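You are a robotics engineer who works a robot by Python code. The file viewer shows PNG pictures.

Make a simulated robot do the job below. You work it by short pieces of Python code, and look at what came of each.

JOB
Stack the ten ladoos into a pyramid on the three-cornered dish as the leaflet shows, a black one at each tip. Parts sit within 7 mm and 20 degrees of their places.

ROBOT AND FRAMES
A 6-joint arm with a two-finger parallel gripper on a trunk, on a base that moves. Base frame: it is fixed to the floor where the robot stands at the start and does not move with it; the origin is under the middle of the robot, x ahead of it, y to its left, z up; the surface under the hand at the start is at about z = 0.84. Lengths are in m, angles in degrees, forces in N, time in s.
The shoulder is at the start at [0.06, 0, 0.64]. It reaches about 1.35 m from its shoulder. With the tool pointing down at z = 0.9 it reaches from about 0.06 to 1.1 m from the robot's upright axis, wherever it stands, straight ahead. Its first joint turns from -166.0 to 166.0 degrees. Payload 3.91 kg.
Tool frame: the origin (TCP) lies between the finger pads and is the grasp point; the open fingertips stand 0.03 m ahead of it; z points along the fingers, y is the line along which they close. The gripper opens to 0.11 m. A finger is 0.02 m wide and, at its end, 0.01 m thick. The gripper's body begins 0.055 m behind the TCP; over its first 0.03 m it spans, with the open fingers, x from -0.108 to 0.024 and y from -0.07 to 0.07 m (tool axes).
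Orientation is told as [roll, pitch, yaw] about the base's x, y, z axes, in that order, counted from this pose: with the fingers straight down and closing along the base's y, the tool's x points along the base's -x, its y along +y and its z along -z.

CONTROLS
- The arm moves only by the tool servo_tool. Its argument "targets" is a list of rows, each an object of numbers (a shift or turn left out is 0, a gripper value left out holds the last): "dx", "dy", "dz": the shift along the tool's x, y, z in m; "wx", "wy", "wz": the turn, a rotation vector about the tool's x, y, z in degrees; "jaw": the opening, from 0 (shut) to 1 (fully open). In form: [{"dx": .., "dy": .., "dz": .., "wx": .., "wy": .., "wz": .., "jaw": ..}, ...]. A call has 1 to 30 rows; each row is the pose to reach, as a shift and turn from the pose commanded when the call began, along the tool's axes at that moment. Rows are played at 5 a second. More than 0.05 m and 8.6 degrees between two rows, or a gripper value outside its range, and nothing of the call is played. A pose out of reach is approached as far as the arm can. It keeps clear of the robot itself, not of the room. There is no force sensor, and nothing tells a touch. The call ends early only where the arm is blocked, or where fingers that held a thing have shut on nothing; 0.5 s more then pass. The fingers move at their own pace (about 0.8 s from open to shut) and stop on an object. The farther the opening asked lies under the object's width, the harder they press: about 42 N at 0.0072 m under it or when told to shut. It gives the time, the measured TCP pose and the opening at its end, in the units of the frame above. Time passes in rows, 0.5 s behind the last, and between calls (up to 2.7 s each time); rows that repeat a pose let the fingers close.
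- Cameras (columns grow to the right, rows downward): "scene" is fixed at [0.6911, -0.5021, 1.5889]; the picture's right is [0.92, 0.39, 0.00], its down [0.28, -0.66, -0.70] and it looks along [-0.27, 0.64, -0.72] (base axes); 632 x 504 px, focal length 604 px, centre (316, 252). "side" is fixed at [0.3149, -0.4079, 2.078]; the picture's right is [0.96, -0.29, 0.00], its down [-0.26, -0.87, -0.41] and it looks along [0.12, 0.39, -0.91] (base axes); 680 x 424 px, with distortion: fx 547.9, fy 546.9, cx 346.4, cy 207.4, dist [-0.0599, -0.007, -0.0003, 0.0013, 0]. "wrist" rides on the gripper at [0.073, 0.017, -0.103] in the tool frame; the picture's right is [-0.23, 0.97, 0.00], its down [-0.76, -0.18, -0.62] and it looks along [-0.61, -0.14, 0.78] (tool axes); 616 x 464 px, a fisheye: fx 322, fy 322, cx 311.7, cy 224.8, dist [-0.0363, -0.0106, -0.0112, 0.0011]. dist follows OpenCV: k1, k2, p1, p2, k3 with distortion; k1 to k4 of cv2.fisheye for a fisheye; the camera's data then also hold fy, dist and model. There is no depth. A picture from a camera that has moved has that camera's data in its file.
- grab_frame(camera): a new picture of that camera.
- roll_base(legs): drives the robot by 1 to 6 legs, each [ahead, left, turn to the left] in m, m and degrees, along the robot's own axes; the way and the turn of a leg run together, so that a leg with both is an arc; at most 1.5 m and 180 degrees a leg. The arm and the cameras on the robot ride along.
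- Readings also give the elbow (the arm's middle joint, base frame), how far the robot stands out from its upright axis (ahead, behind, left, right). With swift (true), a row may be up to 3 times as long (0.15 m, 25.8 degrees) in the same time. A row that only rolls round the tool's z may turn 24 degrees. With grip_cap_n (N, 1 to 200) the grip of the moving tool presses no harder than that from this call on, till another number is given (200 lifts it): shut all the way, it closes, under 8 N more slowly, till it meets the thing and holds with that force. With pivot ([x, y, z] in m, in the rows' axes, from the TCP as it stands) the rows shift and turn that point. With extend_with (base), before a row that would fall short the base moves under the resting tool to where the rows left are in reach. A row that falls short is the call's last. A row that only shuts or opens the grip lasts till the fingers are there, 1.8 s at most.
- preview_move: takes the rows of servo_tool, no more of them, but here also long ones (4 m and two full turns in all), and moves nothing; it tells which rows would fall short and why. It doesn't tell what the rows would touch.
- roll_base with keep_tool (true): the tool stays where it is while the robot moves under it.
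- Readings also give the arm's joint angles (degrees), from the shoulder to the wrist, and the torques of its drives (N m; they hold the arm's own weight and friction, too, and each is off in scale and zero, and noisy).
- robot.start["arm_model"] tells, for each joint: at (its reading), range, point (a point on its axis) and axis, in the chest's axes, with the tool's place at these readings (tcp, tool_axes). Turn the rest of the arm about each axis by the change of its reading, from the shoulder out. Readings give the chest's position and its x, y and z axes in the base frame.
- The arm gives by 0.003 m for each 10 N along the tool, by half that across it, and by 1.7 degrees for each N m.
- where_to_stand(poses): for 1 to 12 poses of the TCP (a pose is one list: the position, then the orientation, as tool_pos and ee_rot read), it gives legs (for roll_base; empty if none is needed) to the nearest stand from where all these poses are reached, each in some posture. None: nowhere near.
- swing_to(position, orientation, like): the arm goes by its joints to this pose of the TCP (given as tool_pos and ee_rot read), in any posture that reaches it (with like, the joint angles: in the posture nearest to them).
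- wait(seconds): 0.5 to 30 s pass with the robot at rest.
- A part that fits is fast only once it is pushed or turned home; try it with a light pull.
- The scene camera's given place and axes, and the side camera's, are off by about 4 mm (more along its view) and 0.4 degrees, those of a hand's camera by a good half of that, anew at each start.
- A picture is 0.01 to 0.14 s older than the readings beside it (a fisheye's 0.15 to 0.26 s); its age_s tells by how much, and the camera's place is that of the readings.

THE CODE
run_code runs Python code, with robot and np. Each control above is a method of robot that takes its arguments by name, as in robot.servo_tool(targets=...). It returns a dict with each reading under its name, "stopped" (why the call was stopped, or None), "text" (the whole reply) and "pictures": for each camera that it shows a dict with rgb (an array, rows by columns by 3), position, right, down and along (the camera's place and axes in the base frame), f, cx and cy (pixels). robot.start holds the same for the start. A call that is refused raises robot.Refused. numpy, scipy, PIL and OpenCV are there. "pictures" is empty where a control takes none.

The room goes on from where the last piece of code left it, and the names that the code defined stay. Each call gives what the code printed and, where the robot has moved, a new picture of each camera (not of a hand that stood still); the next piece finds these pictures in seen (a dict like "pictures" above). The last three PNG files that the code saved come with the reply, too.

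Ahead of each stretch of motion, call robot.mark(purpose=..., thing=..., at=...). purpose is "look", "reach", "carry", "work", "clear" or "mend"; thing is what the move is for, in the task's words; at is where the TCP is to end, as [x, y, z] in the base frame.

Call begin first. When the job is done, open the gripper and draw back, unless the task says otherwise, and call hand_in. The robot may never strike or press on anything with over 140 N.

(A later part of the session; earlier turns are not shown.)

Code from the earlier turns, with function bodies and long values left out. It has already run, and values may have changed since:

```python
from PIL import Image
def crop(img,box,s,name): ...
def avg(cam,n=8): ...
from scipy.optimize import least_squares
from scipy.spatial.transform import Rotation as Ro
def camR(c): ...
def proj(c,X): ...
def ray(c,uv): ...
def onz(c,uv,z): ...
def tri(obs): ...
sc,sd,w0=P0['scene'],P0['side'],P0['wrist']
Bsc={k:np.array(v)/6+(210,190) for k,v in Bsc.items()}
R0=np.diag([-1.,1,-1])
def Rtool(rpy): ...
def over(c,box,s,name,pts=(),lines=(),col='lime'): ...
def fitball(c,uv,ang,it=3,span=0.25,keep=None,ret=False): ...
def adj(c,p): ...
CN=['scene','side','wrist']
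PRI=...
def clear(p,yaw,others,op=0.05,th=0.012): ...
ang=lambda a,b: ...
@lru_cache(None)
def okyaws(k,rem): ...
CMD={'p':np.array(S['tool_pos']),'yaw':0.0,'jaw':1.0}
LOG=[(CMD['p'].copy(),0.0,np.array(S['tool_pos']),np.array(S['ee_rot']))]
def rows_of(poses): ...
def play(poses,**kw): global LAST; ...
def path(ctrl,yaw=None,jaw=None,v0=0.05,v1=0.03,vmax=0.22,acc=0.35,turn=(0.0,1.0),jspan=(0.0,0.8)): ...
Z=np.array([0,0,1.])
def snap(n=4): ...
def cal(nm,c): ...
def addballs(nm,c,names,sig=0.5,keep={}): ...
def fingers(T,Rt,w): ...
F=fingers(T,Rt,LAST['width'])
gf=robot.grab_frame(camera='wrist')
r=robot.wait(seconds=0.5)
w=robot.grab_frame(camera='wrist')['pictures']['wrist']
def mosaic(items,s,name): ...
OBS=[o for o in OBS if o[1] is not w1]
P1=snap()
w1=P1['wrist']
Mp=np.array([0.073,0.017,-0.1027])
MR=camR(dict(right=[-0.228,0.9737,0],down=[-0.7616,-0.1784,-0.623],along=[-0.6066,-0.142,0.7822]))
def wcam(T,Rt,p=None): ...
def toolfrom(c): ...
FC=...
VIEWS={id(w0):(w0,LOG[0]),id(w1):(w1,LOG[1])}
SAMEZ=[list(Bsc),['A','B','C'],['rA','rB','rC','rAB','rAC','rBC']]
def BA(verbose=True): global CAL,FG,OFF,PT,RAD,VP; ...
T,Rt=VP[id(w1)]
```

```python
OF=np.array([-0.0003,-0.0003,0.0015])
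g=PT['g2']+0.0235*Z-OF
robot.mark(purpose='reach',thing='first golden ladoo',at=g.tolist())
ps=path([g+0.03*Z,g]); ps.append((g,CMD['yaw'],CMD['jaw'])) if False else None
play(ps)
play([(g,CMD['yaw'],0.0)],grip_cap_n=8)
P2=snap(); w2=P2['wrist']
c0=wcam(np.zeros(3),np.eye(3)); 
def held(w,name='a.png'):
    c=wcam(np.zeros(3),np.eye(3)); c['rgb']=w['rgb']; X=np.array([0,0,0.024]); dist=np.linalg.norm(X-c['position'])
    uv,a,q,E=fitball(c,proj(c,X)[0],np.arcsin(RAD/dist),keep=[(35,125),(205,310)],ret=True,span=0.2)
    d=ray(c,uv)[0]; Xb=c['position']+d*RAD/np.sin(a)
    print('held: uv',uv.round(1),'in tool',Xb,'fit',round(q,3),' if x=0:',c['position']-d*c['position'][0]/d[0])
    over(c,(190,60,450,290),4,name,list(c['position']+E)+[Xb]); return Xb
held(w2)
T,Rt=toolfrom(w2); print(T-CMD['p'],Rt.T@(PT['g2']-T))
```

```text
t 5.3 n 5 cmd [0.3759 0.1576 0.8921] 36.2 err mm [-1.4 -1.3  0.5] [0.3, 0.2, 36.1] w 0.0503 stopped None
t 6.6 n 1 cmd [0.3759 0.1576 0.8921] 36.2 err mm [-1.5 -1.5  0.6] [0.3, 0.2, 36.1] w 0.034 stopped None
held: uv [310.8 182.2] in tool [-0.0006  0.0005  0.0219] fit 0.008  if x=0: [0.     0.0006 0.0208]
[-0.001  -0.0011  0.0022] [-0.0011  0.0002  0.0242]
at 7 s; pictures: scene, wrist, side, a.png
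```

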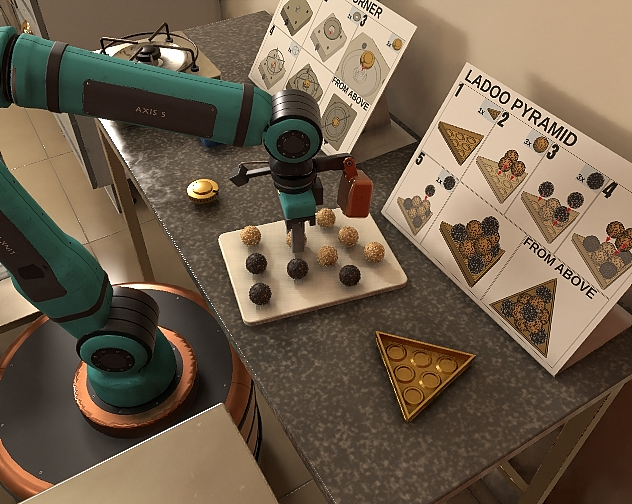

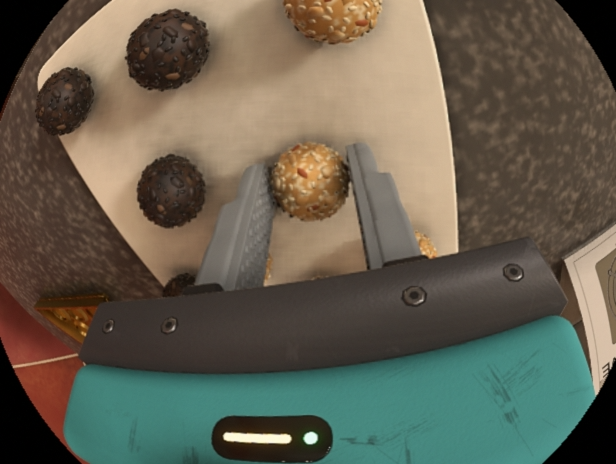

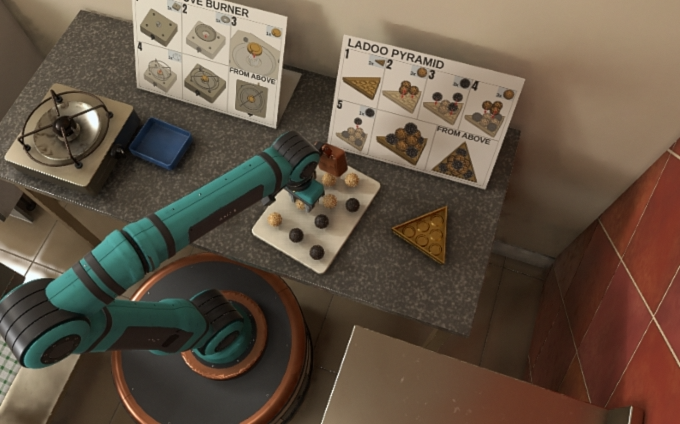

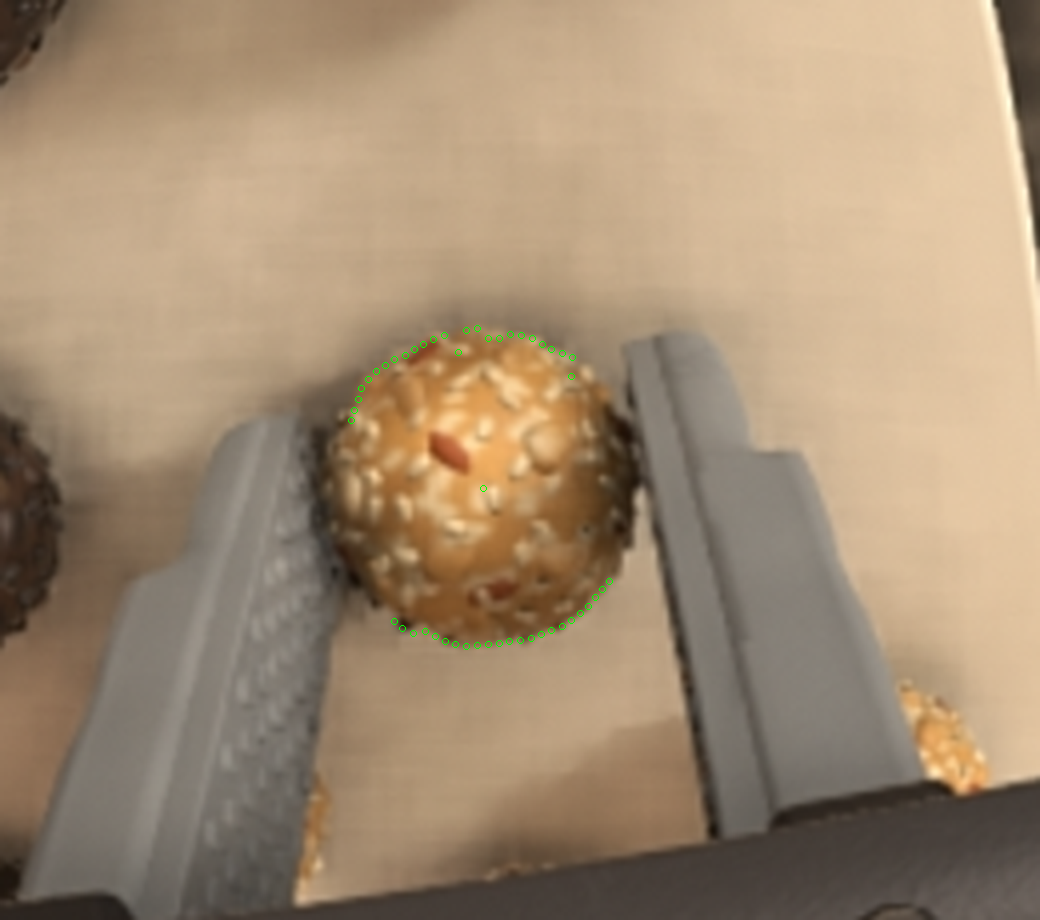

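```python
VIEWS[id(w2)]=(w2,LOG[-1]); addballs('wrist',w2,['k1','k2','k3']); BA(False)
print(OFF,PT['rAC'],PT['k3'])
OF=np.array([-0.0006,-0.0006,0.0012])
pl=PT['rAC']+(0.015+0.0225)*Z-OF; h=pl+0.05*Z
robot.mark(purpose='carry',thing='first golden ladoo',at=pl.tolist())
play(path([CMD['p']+0.08*Z,CMD['p']+0.11*Z,h+0.06*Z,h]))
P3=snap(); w3=P3['wrist']; held(w3)
DN=['A','B','C','rA','rB','rC','rAB','rAC','rBC']
def circ(p,r): return np.array([p+r*np.array([np.cos(a),np.sin(a),0]) for a in np.linspace(0,2*np.pi,40)])
over(cal('wrist',w3),(170,30,450,290),4.5,'b.png',[PT[k] for k in DN],[circ(PT[k],0.012) for k in DN[3:]])
```

```text
wrist k1 [-2.7  1.9] 0.0352 0.01
wrist k2 [-2.   2.2] 0.0351 0.008
wrist k3 [-2.   2.1] 0.035 0.007
[-0.0005 -0.0004  0.0014] [ 0.6225 -0.0127  0.8511] [0.405  0.0966 0.8705]
t 9.4 n 12 cmd [ 0.6231 -0.0121  0.9374] 36.2 err mm [-1.3 -0.9  1.2] [0.1, -0.1, 36.0] w 0.0235 stopped stopped in row 12: the held thing left the tool; the commanded pose is now the measured one
Traceback (most recent call last):
  File "code12", line 7, in <module>
    play(path([CMD['p']+0.08*Z,CMD['p']+0.11*Z,h+0.06*Z,h]))
    ~~~~^^^^^^^^^^^^^^^^^^^^^^^^^^^^^^^^^^^^^^^^^^^^^^^^^^^^
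  File "code7", line 16, in play
    if r['stopped']: raise RuntimeError(r['text'])
                     ^^^^^^^^^^^^^^^^^^^^^^^^^^^^^
RuntimeError: clock: 9.4
tool_pos: [0.6218, -0.013, 0.9386]
ee_rot: [0.1, -0.1, 36.0]
width: 0.0235
joint angles: [1.3, -2.8, 0.0, 106.9, 0.1, 75.8, -37.4]
joint torques: [0.68, -25.04, -0.13, -20.51, -0.04, -0.16, -0.03]
elbow: [0.0771, -0.0006, 1.2348]
joints allow a turn about the tool's z of: [210.0, -130.0]
robot x, y, heading: [0.0001, 0.0012, -0.3]
stands out: [0.75, 0.305, 0.305, 0.305]
chest position: [0.0625, -0.0006, 0.6388]
chest axes: [[1.0, 0.0, -0.0029], [0.0, 1.0, 0.0001], [0.0029, -0.0001, 1.0]]
stopped in row 12: the held thing left the tool; the commanded pose is now the measured one
at 10 s; pictures: scene, wrist, side
```

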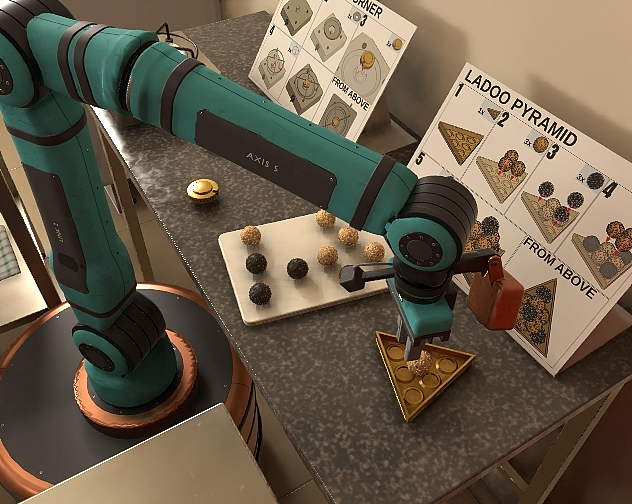

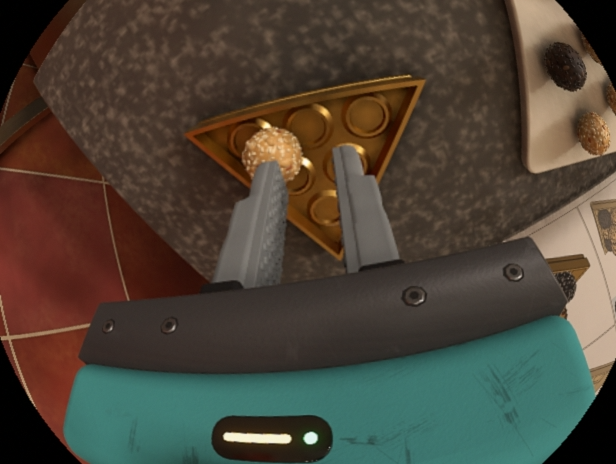

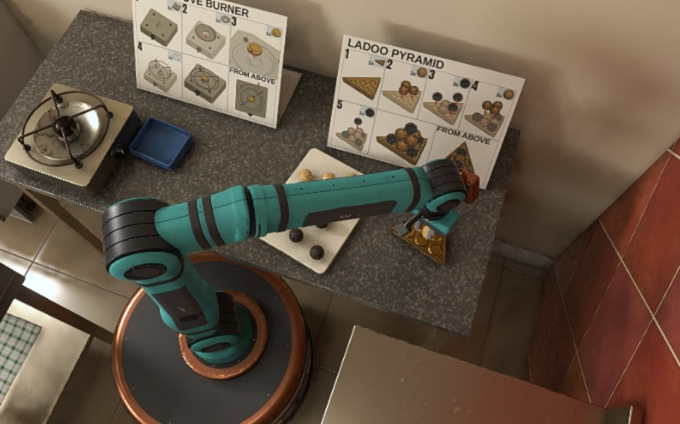

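```python
print(LAST['pictures'].keys())
wa=seen['wrist']
r=robot.wait(seconds=1.5); print(r['text'])
P3=snap(); w3=P3['wrist']
DN=['A','B','C','rA','rB','rC','rAB','rAC','rBC']
def circ(p,r): return np.array([p+r*np.array([np.cos(a),np.sin(a),0]) for a in np.linspace(0,2*np.pi,40)])
over(cal('wrist',w3),(170,50,450,290),4.5,'a.png',[PT[k] for k in DN],[circ(PT[k],0.012) for k in DN[3:]])
over(cal('scene',P3['scene']),(365,300,485,430),9,'b.png',[PT[k] for k in DN])
over(cal('scene',P2['scene']),(260,190,340,290),10,'c.png')
```

```text
dict_keys([])
clock: 12.1
tool_pos: [0.6216, -0.0133, 0.9385]
ee_rot: [0.2, 0.2, 36.1]
width: 0.0
joint angles: [1.4, -2.8, 0.0, 106.8, 0.1, 76.0, -37.4]
joint torques: [1.1, -24.1, -0.13, -20.43, 0.07, -0.09, -0.06]
elbow: [0.0795, 0.0002, 1.2334]
robot x, y, heading: [0.0001, 0.0012, -0.3]
stands out: [0.75, 0.305, 0.305, 0.305]
chest position: [0.0624, -0.0005, 0.6388]
chest axes: [[1.0, 0.0, -0.0028], [0.0, 1.0, 0.0], [0.0028, 0.0, 1.0]]
at 12 s; pictures: scene, wrist, side, a.png, b.png, c.png
```

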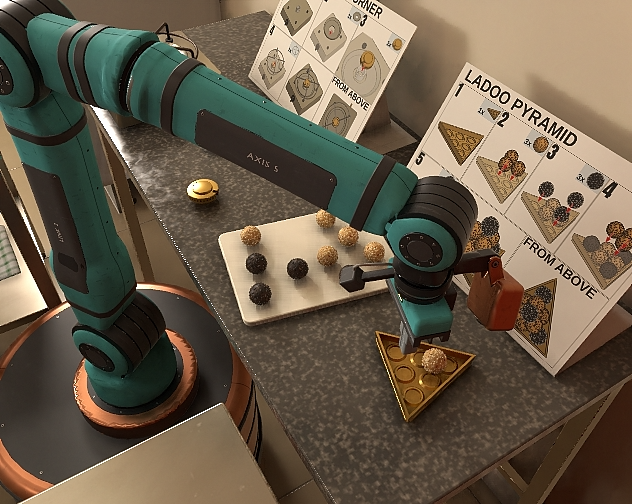

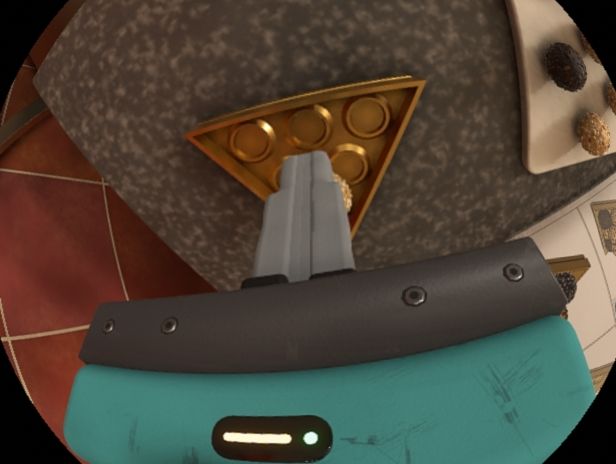

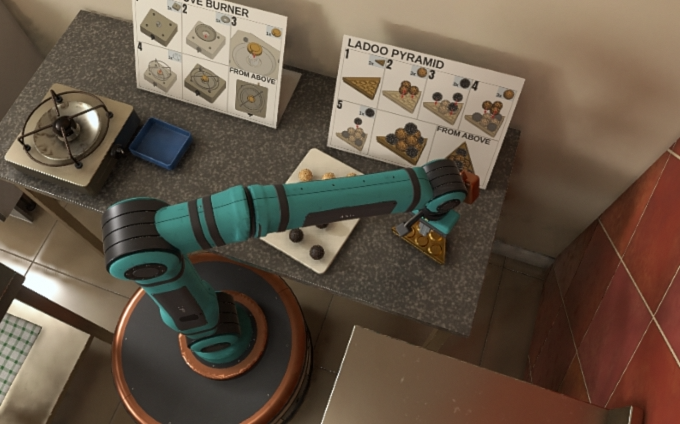

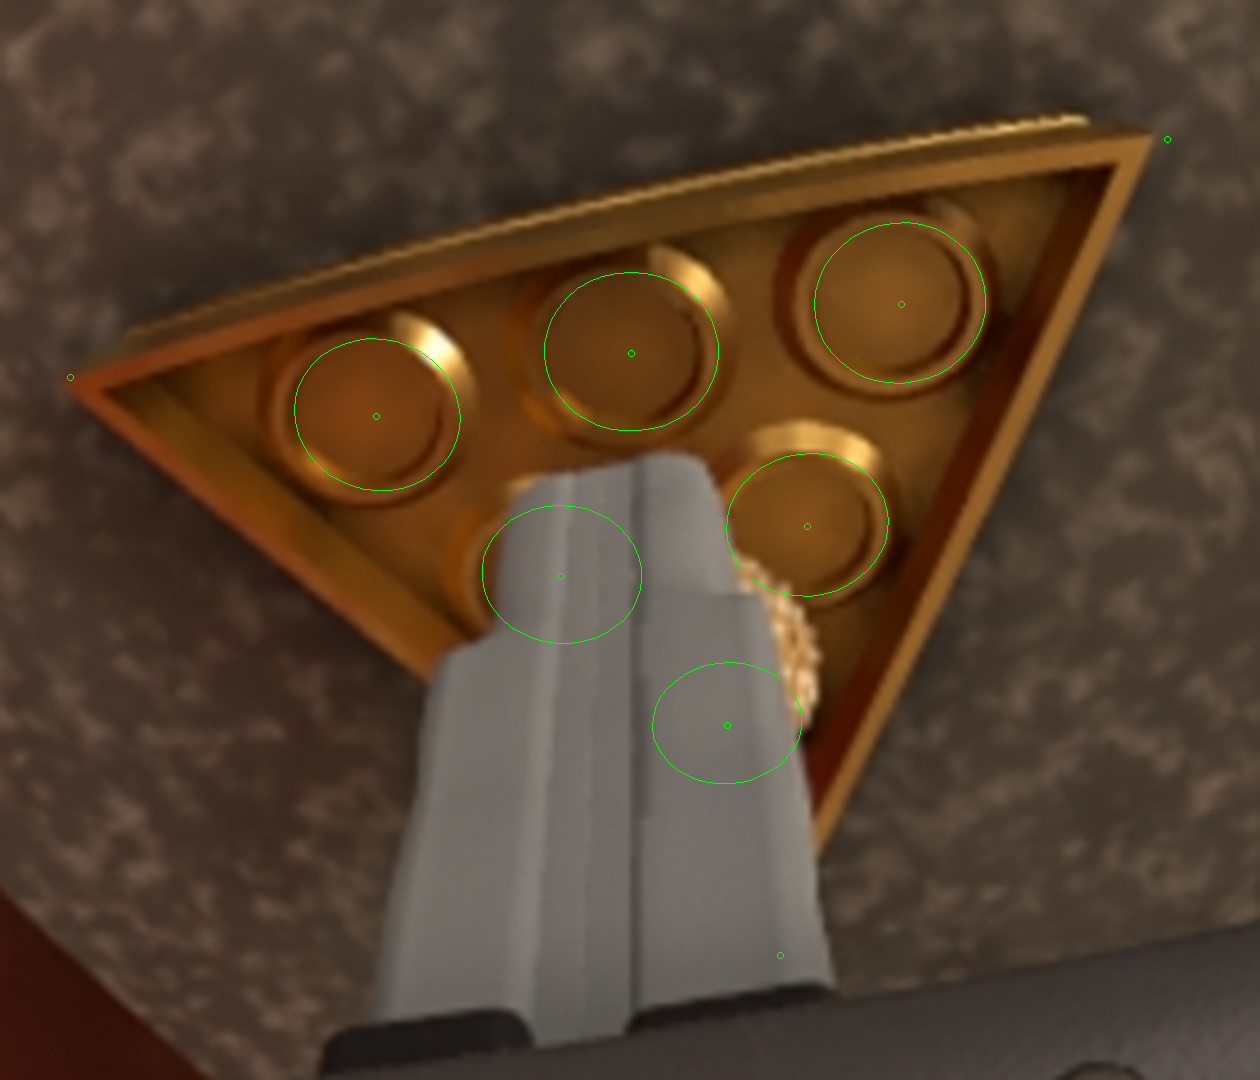

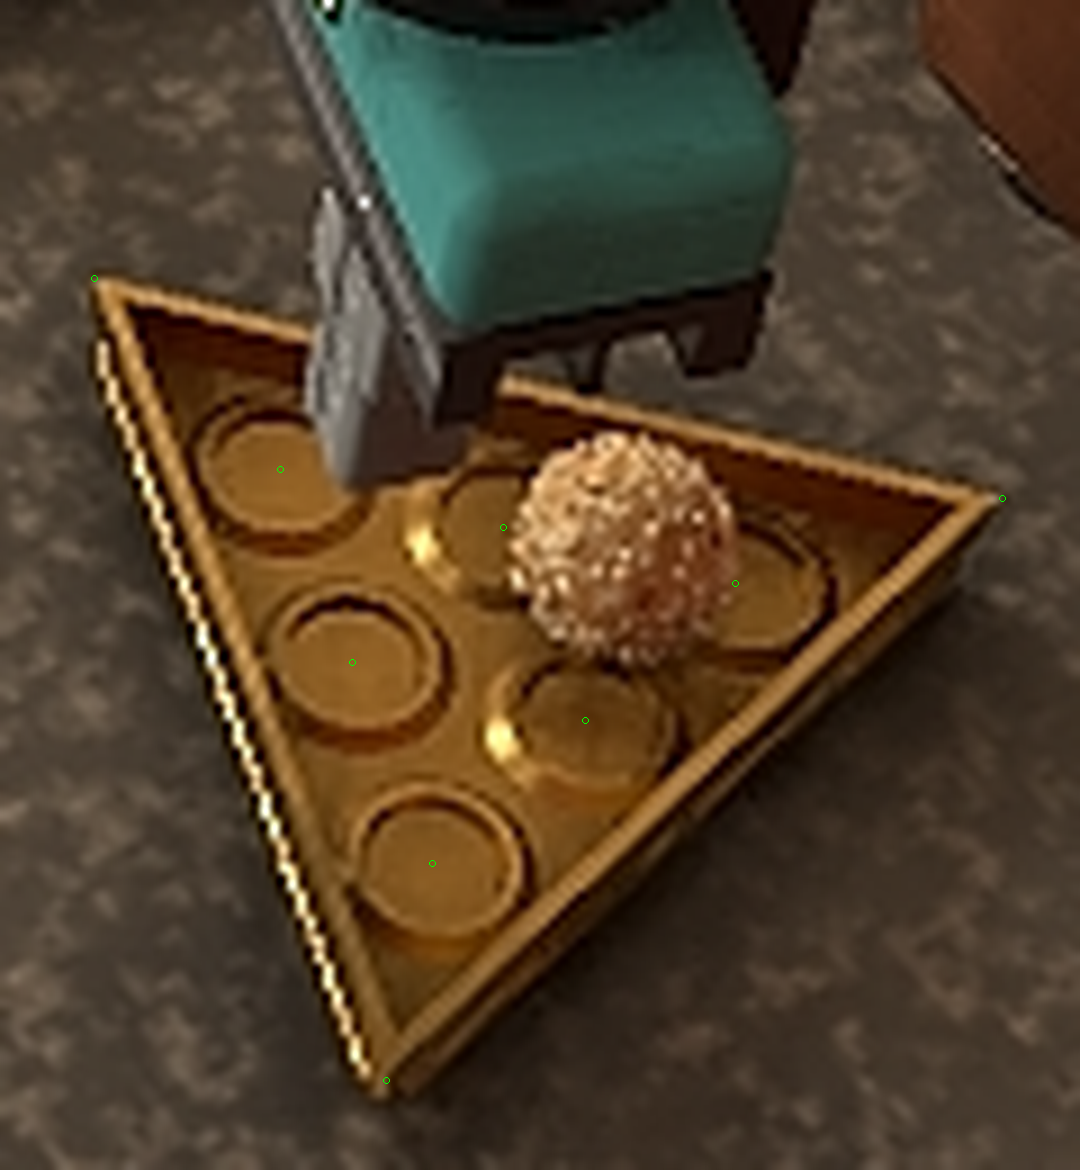

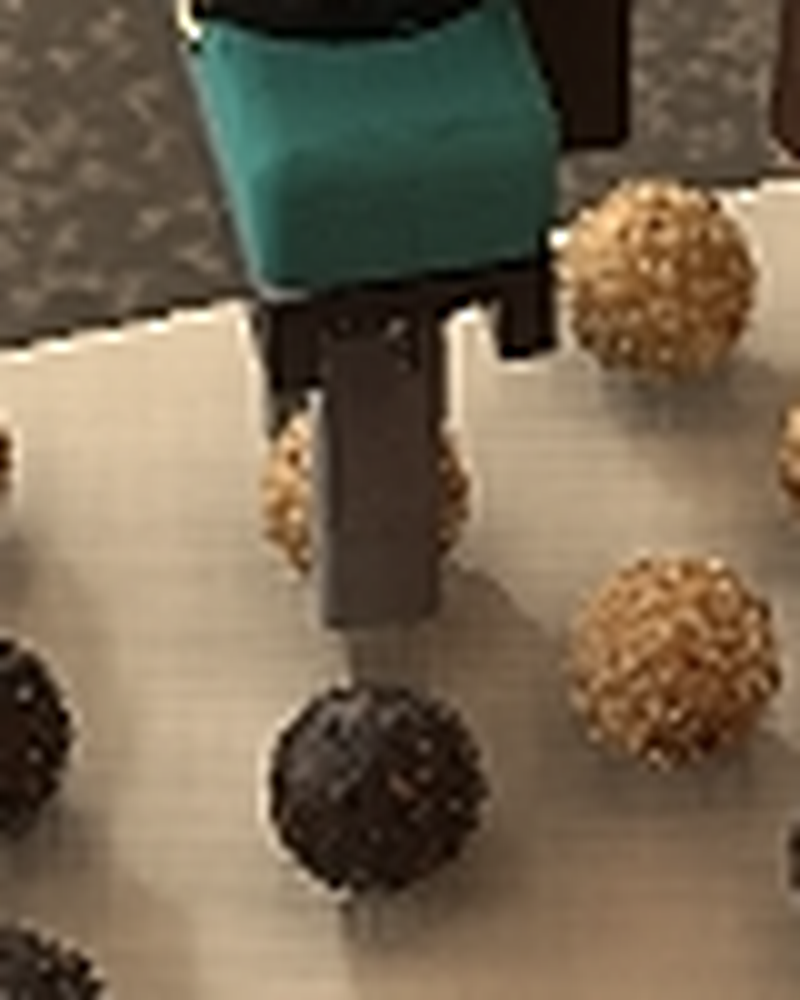

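```python
CMD.update(p=np.array([0.6217,-0.0132,0.9385]),yaw=36.05,jaw=0.0)
VIEWS[id(w3)]=(w3,(CMD['p']-OFF,36.05,np.array(r['tool_pos']),np.array(r['ee_rot'])))
for k,uv in {'rA':(890,297),'rAC':(626,348),'rC':(372,415),'rAB':(803,522),'A':(1156,134),'C':(62,385)}.items():
    OBS.append(('wrist',w3,k,np.array(uv)/4.5+(170,50),0.5,None))
addballs('wrist',w3,['k4','g5'])
BA()
T,Rt=VP[id(w3)]; c3=wcam(T,Rt); c3['rgb']=w3['rgb']; print('true tool',T)
cs=cal('scene',P3['scene']); uv,a,q=fitball(P3['scene'],np.array([625,546])/9+(365,300),RAD/0.89); print(uv,np.array([625,546])/9+(365,300))
print((PT['rAB']+PT['rB']+PT['rBC'])/3,[onz(cs,uv,z)[0] for z in(0.863,0.865,0.867,0.869)])
print('inner',onz(c3,np.array([[1116,164],[104,391]])/4.5+(170,50),PT['A'][2]))
def sil(c,X,r=None):
    r=r or RAD; d=X-c['position']; d/=np.linalg.norm(d); e1=np.cross(d,Z); e1/=np.linalg.norm(e1); e2=np.cross(d,e1)
    return np.array([X+r*(np.cos(a)*e1+np.sin(a)*e2) for a in np.linspace(0,2*np.pi,50)])
over(c3,(170,50,450,290),4.5,'a.png',[PT[k] for k in DN],[circ(PT[k],0.0128) for k in DN[3:]]+[sil(c3,onz(cs,uv,z)[0]) for z in(0.863,0.867)])
```

```text
wrist k4 [-1.4 -0.8] 0.035 0.011
wrist g5 [-0.8 -0. ] 0.0348 0.028
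fingers [ 0.1  0.   0.1  1.1  0.2  0.1 -0.4 -0.5 -0.1 -0.1  0.1 -0.2  0.1 -0. ]
view: -cam [ 0.1 -0.5  0.1] -read [-0.3  0.5  0.6] -cmd [-0.3  0.5  0.6] [-0.05 -0.05  0.01]
view: -cam [-0.  -0.3  0.2] -read [ 0.8 -0.4 -0.9] -cmd [-0.  -0.9  2. ] [ 0.21  0.14 36.19]
view: -cam [-0.4  0.1 -0.9] -read [0.1 0.4 0.7] -cmd [-1.3 -1.1  1.3] [ 0.25  0.2  36.12]
view: -cam [-0.2  0.2 -0. ] -read [0.3 0.5 0.2] -cmd [-0.3 -0.1  1.5] [ 0.17  0.16 36.1 ]
scene g1(0.0,0.2) g2(-0.1,-0.1) g3(0.3,0.1) g4(-0.1,-0.1) g5(0.1,-0.2) g6(0.0,-0.1) k1(-0.1,-0.0) k2(-0.1,-0.1) k3(-0.0,-0.0) k4(-0.0,0.0) A(-0.1,0.3) B(-0.0,0.1) C(1.2,-0.3) rA(-0.4,0.3) rAB(-0.1,-0.0) rB(0.1,0.2) rAC(-0.2,-0.1) rBC(-0.0,0.1) rC(-0.0,0.1) BL(0.1,0.1) BR(-0.0,-0.0)
side g1(-0.2,-0.2) g2(0.2,0.0) g3(0.1,0.2) g4(-0.0,-0.1) g5(0.1,0.1) g6(-0.2,0.2) k1(0.1,-0.1) k2(-0.0,-0.1) k3(-0.1,-0.0) k4(0.0,-0.0) A(-0.2,-0.1) B(-0.0,-0.1) C(0.4,0.3) rA(0.1,0.4) rAB(-0.3,0.1) rB(-0.3,-0.2) rAC(-0.1,0.2) rBC(-0.0,-0.2) rC(0.1,-0.2) BL(0.1,-0.2) BR(0.3,-0.2)
wrist k1(-0.0,0.0) k2(0.1,0.0) k3(-0.0,0.1) k4(-0.1,0.0) g2(0.3,-0.2) g3(0.0,-0.2) g4(-0.2,0.3) g5(0.0,-0.0) g6(0.1,0.1) A(-0.6,-0.2) C(-0.2,-0.1) BL(-0.2,-0.3) BR(-0.2,-0.5)
wrist g2(-0.5,-0.1) k1(0.1,0.0) k2(-0.1,0.1) k3(-0.1,0.0) g4(0.3,-0.0)
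wrist k1(0.0,-0.0) k2(-0.1,-0.1) k3(0.1,-0.1)
wrist rA(0.1,0.2) rAC(-0.0,0.1) rC(-0.0,-0.0) rAB(-0.0,0.1) A(0.0,0.2) C(0.0,-0.3) k4(0.2,0.1) g5(-0.1,-0.3)
scene [ 0.7 -1.  -6.6] [-0.08 -0.15  0.05]
side [-0.2 -0.4  1.9] [-0.02 -0.02 -0.2 ]
wrist [ 1.2 -0.1  3.4] [0.12 0.04 0.06]
R 0.01738684335555435 FG [0.0014 0.0098 0.03  ] OFF [-0.0005 -0.0004  0.0014] cost 21.35713618372641
A [0.5612 0.0351 0.8596]; B [0.7112 0.0519 0.8596]; BL [0.4784 0.3076 0.8451]; BR [0.8236 0.0702 0.8472]; C [ 0.6509 -0.0866  0.8596]; g1 [0.2994 0.1348 0.8701]; g2 [0.3759 0.1569 0.8701]; g3 [0.401  0.227  0.8701]; g4 [0.4538 0.2    0.87  ]; g5 [0.5077 0.1823 0.8701]; g6 [0.4391 0.142  0.8701]; k1 [0.3382 0.08   0.87  ]; k2 [0.3734 0.0243 0.87  ]; k3 [0.4052 0.0964 0.87  ]; k4 [0.4887 0.1161 0.87  ]; rA [0.6005 0.017  0.8497]; rAB [0.6376 0.0215 0.8497]; rAC [ 0.6224 -0.0132  0.8497]; rB [0.6754 0.0257 0.8497]; rBC [ 0.66   -0.0088  0.8497]; rC [ 0.6453 -0.0429  0.8497]
true tool [ 0.6219 -0.0128  0.9387]
[434.4328 361.0205] [434.4444 360.6667]
[0.6576 0.0128 0.8497] [array([0.6577, 0.0157, 0.863 ]), array([0.6578, 0.0143, 0.865 ]), array([0.6579, 0.0129, 0.867 ]), array([0.658 , 0.0114, 0.869 ])]
inner [[ 0.5676  0.0322  0.8596]
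 [ 0.65   -0.0802  0.8596]]
at 12 s; pictures: a.png
```

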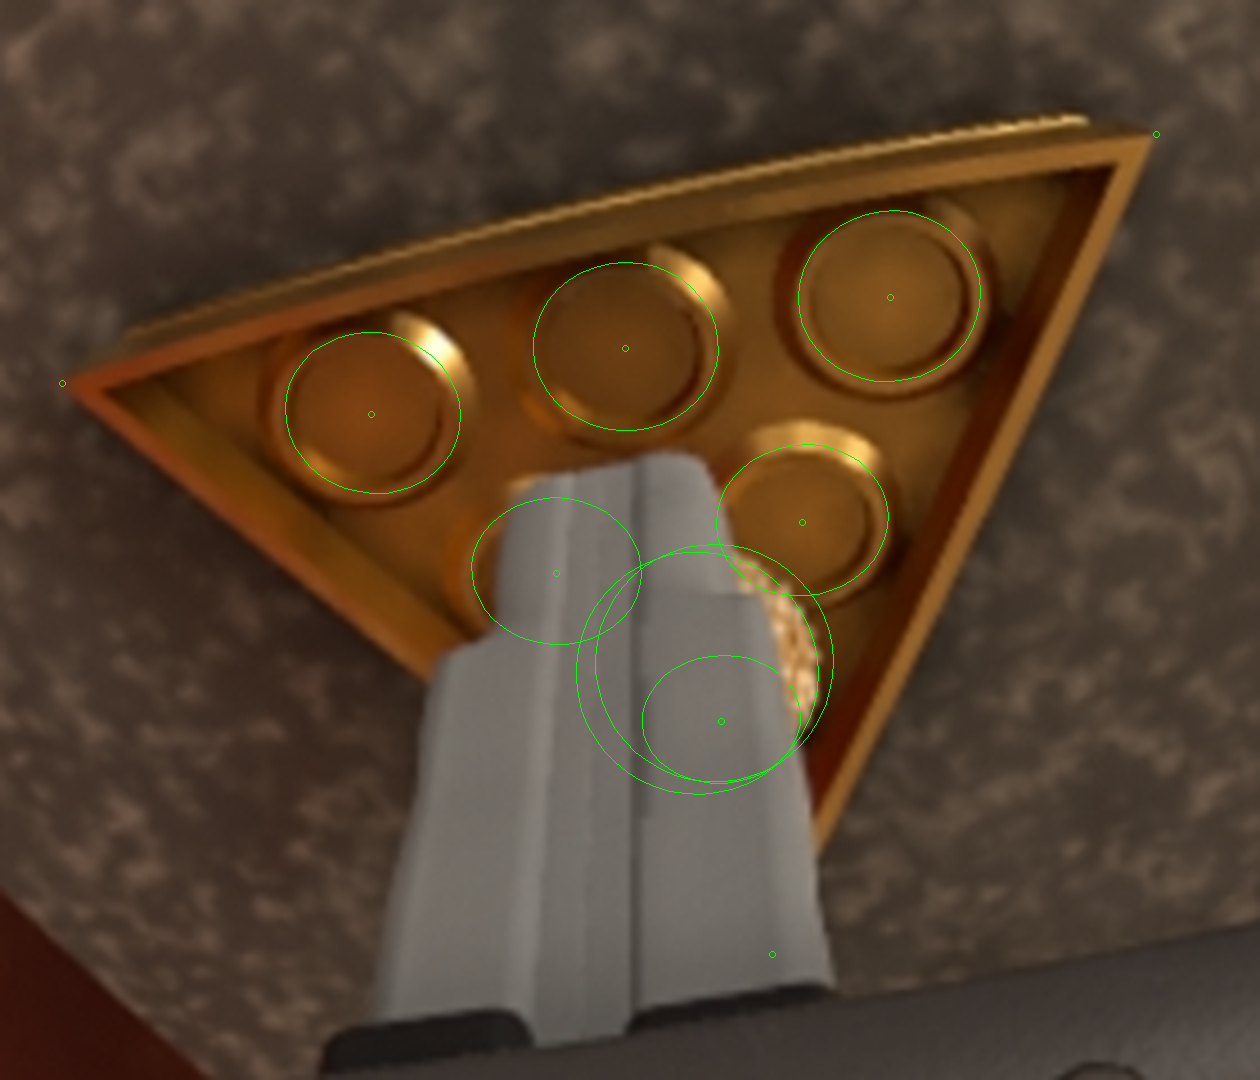

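```python
OF=np.array([0.0002,0.0004,0.0002])
g=np.array([0.6577,0.0129,0.8912])-OF
robot.mark(purpose='mend',thing='dropped golden ladoo',at=g.tolist())
ps=path([np.r_[g[:2],CMD['p'][2]],np.r_[g[:2],CMD['p'][2]],g+0.035*Z,g],jaw=0.047/0.11,yaw=36.2,jspan=(0,0.05),vmax=0.06,v1=0.02)
for p in ps: print(p)
play(ps,grip_cap_n=16)
P4=snap(); held(P4['wrist'],'b.png')
```

```text
(array([ 0.631 , -0.0065,  0.9385]), 36.0638307387341, 0.42727272727272725)
(array([0.6404, 0.0002, 0.9383]), 36.08395397477961, 0.42727272727272725)
(array([0.6497, 0.0069, 0.9369]), 36.10792236540395, 0.42727272727272725)
(array([0.6563, 0.0116, 0.9295]), 36.13343417110883, 0.42727272727272725)
(array([0.6574, 0.0124, 0.918 ]), 36.158187616236184, 0.42727272727272725)
(array([0.6575, 0.0125, 0.9064]), 36.17988099057061, 0.42727272727272725)
(array([0.6575, 0.0125, 0.8967]), 36.19394511581451, 0.42727272727272725)
(array([0.6575, 0.0125, 0.891 ]), 36.2, 0.42727272727272725)
t 14.0 n 8 cmd [0.6575 0.0125 0.891 ] 36.2 err mm [1.  0.7 0.1] [0.2, 0.1, 36.1] w 0.0466 stopped None
held: uv [308. 174.] in tool [ 0.0023 -0.0001  0.0245] fit 0.012  if x=0: [ 0.     -0.0007  0.0287]
at 14 s; pictures: scene, wrist, side, b.png
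```

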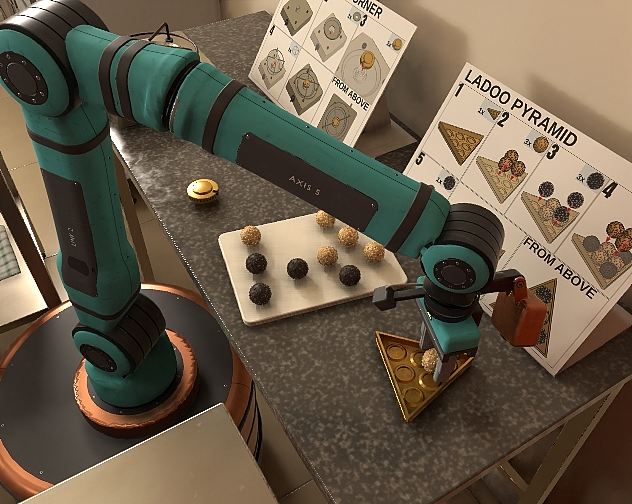

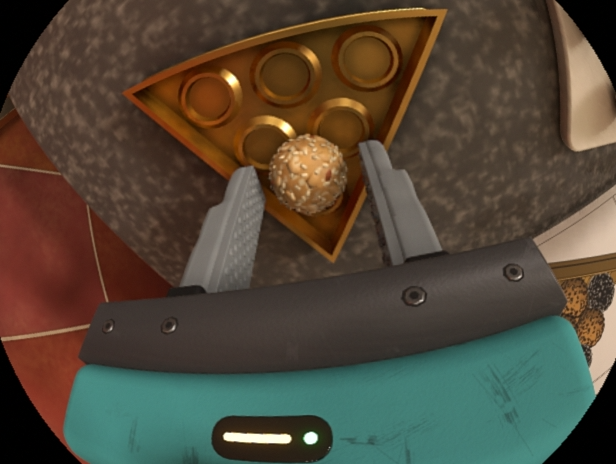

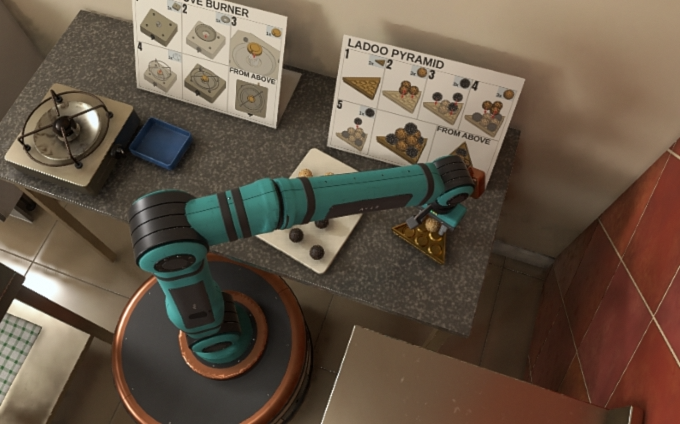

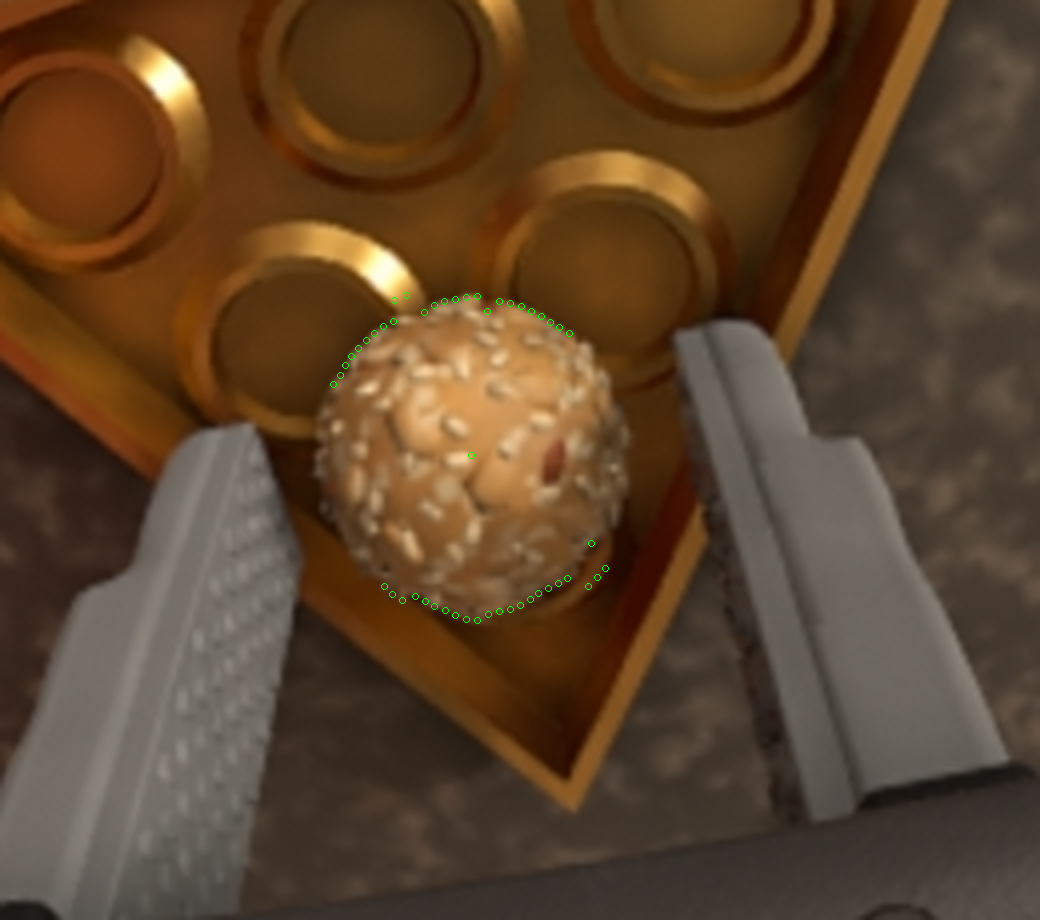

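```python
w4=P4['wrist']; L4=LOG[-1]
play([(CMD['p'],CMD['yaw'],0.0)],grip_cap_n=16)
held(avg('wrist',2),'a.png')
h=np.r_[PT['rAC'][:2]+np.array([0.0018,0.0013])-[0.0008,0.0006],0.899]
robot.mark(purpose='mend',thing='dropped golden ladoo',at=(h-0.009*Z).tolist())
play(path([CMD['p']+0.022*Z,h+0.014*Z,h],vmax=0.06,v0=0.03,v1=0.02))
P5=snap(); held(P5['wrist'],'b.png')
```

```text
t 15.0 n 1 cmd [0.6575 0.0125 0.891 ] 36.2 err mm [-0.1  0.3  0.6] [0.2, 0.2, 36.1] w 0.0346 stopped None
held: uv [309.8 178.1] in tool [0.0014 0.0005 0.0221] fit 0.009  if x=0: [0.     0.0002 0.0246]
t 16.6 n 6 cmd [ 0.6234 -0.0125  0.899 ] 36.2 err mm [2.7 0.1 0.6] [0.3, -0.1, 36.0] w 0.0346 stopped None
held: uv [310.1 178.2] in tool [0.0017 0.0007 0.0215] fit 0.007  if x=0: [0.     0.0003 0.0245]
at 17 s; pictures: scene, wrist, side, a.png, b.png
```

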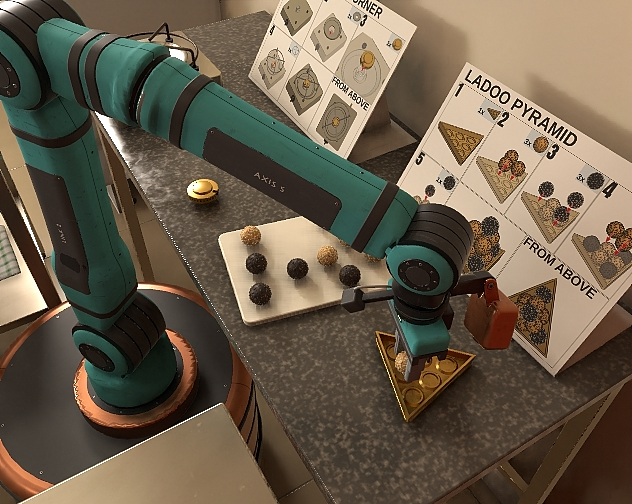

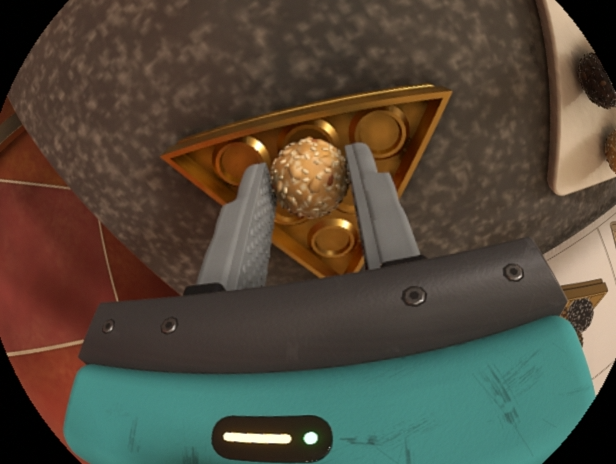

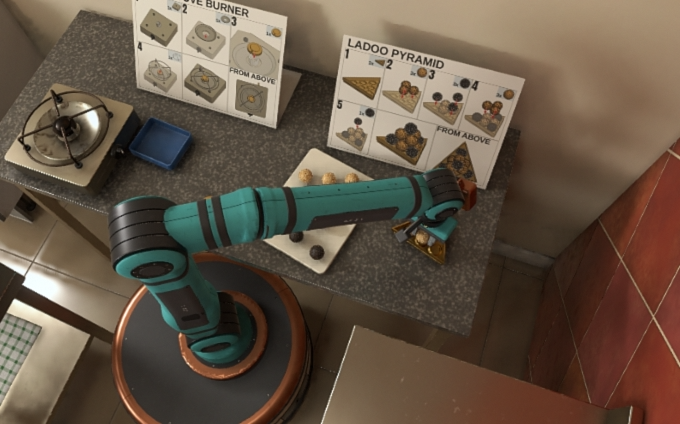

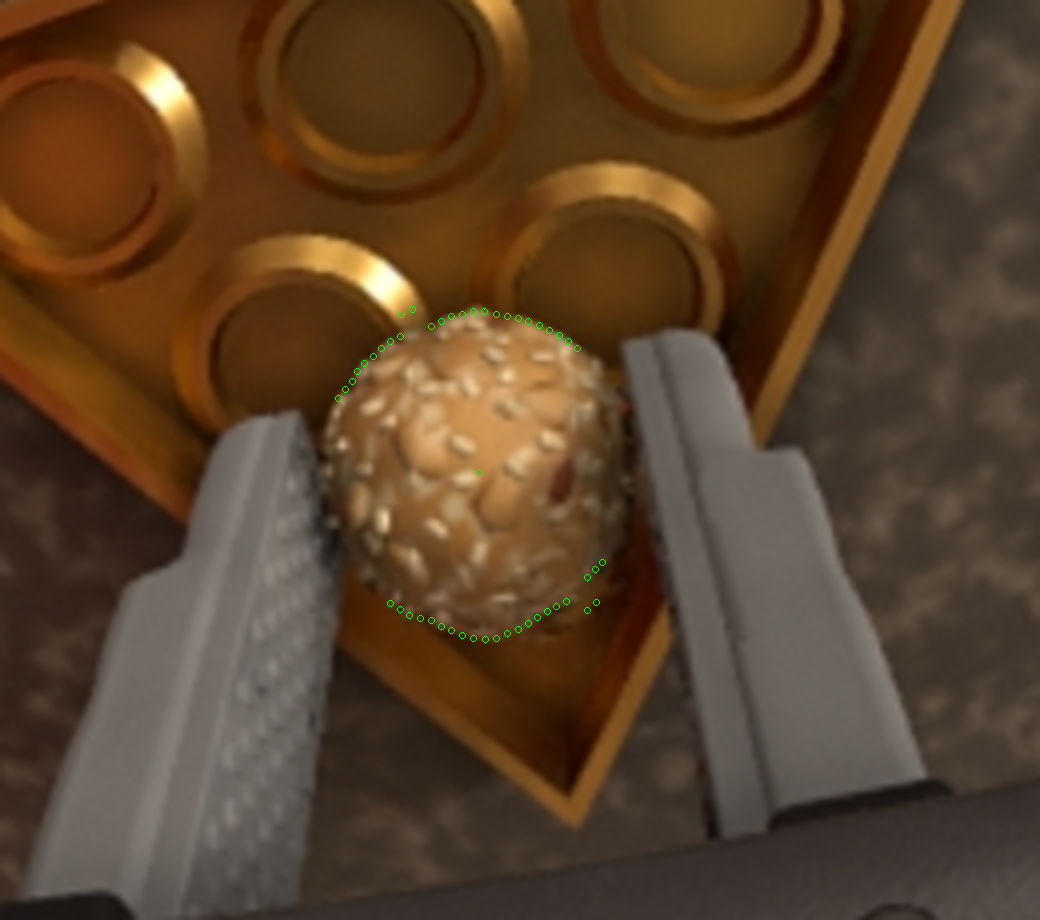

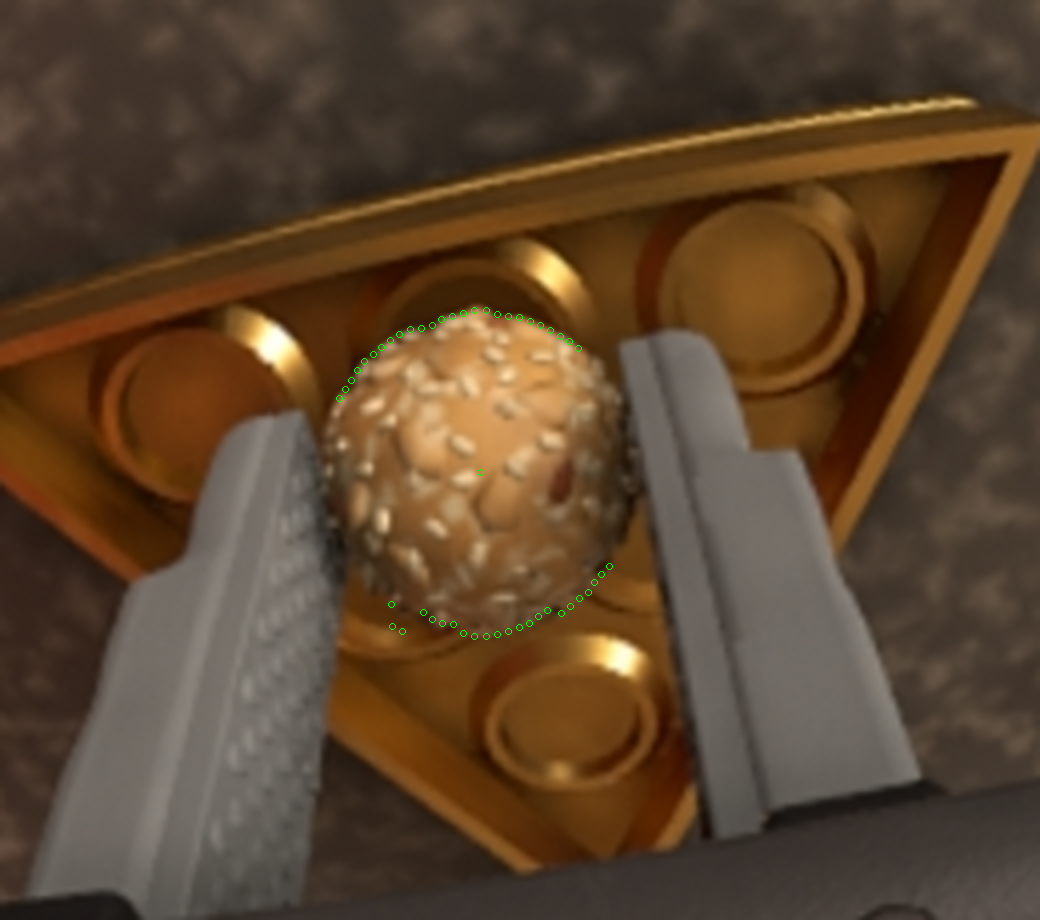

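```python
def now(w=None):
    w=w or robot.grab_frame(camera='wrist')['pictures']['wrist']
    T,Rt=toolfrom(w); return 0.6*T+0.4*np.array(LAST['tool_pos']),Rt
T,Rt=now(); print(T-CMD['p'],T+Rt@[0.0012,0.0003,0.0228]-PT['rAC'])
pl=np.r_[CMD['p'][:2]-[0.0008,0.0002],0.8888]
play(path([pl],v0=0.025,v1=0.015)+[(pl,CMD['yaw'],0.0),(pl,CMD['yaw'],0.045/0.11)])
P6=snap(); Xb=held(P6['wrist'],'b.png'); T,Rt=now(); print(T-CMD['p'],T+Rt@Xb,PT['rAC'])
```

```text
[ 0.002  -0.0002  0.0012] [0.0018 0.0001 0.0278]
t 17.7 n 4 cmd [ 0.6226 -0.0127  0.8888] 36.2 err mm [-0.1 -0.2  0.5] [0.4, 0.0, 36.0] w 0.0452 stopped None
held: uv [309.6 181.1] in tool [0.0006 0.0002 0.0209] fit 0.016  if x=0: [0.     0.0001 0.022 ]
[-0.0007 -0.0014 -0.0003] [ 0.6212 -0.0141  0.8676] [ 0.6224 -0.0132  0.8497]
at 18 s; pictures: scene, wrist, side, b.png
```

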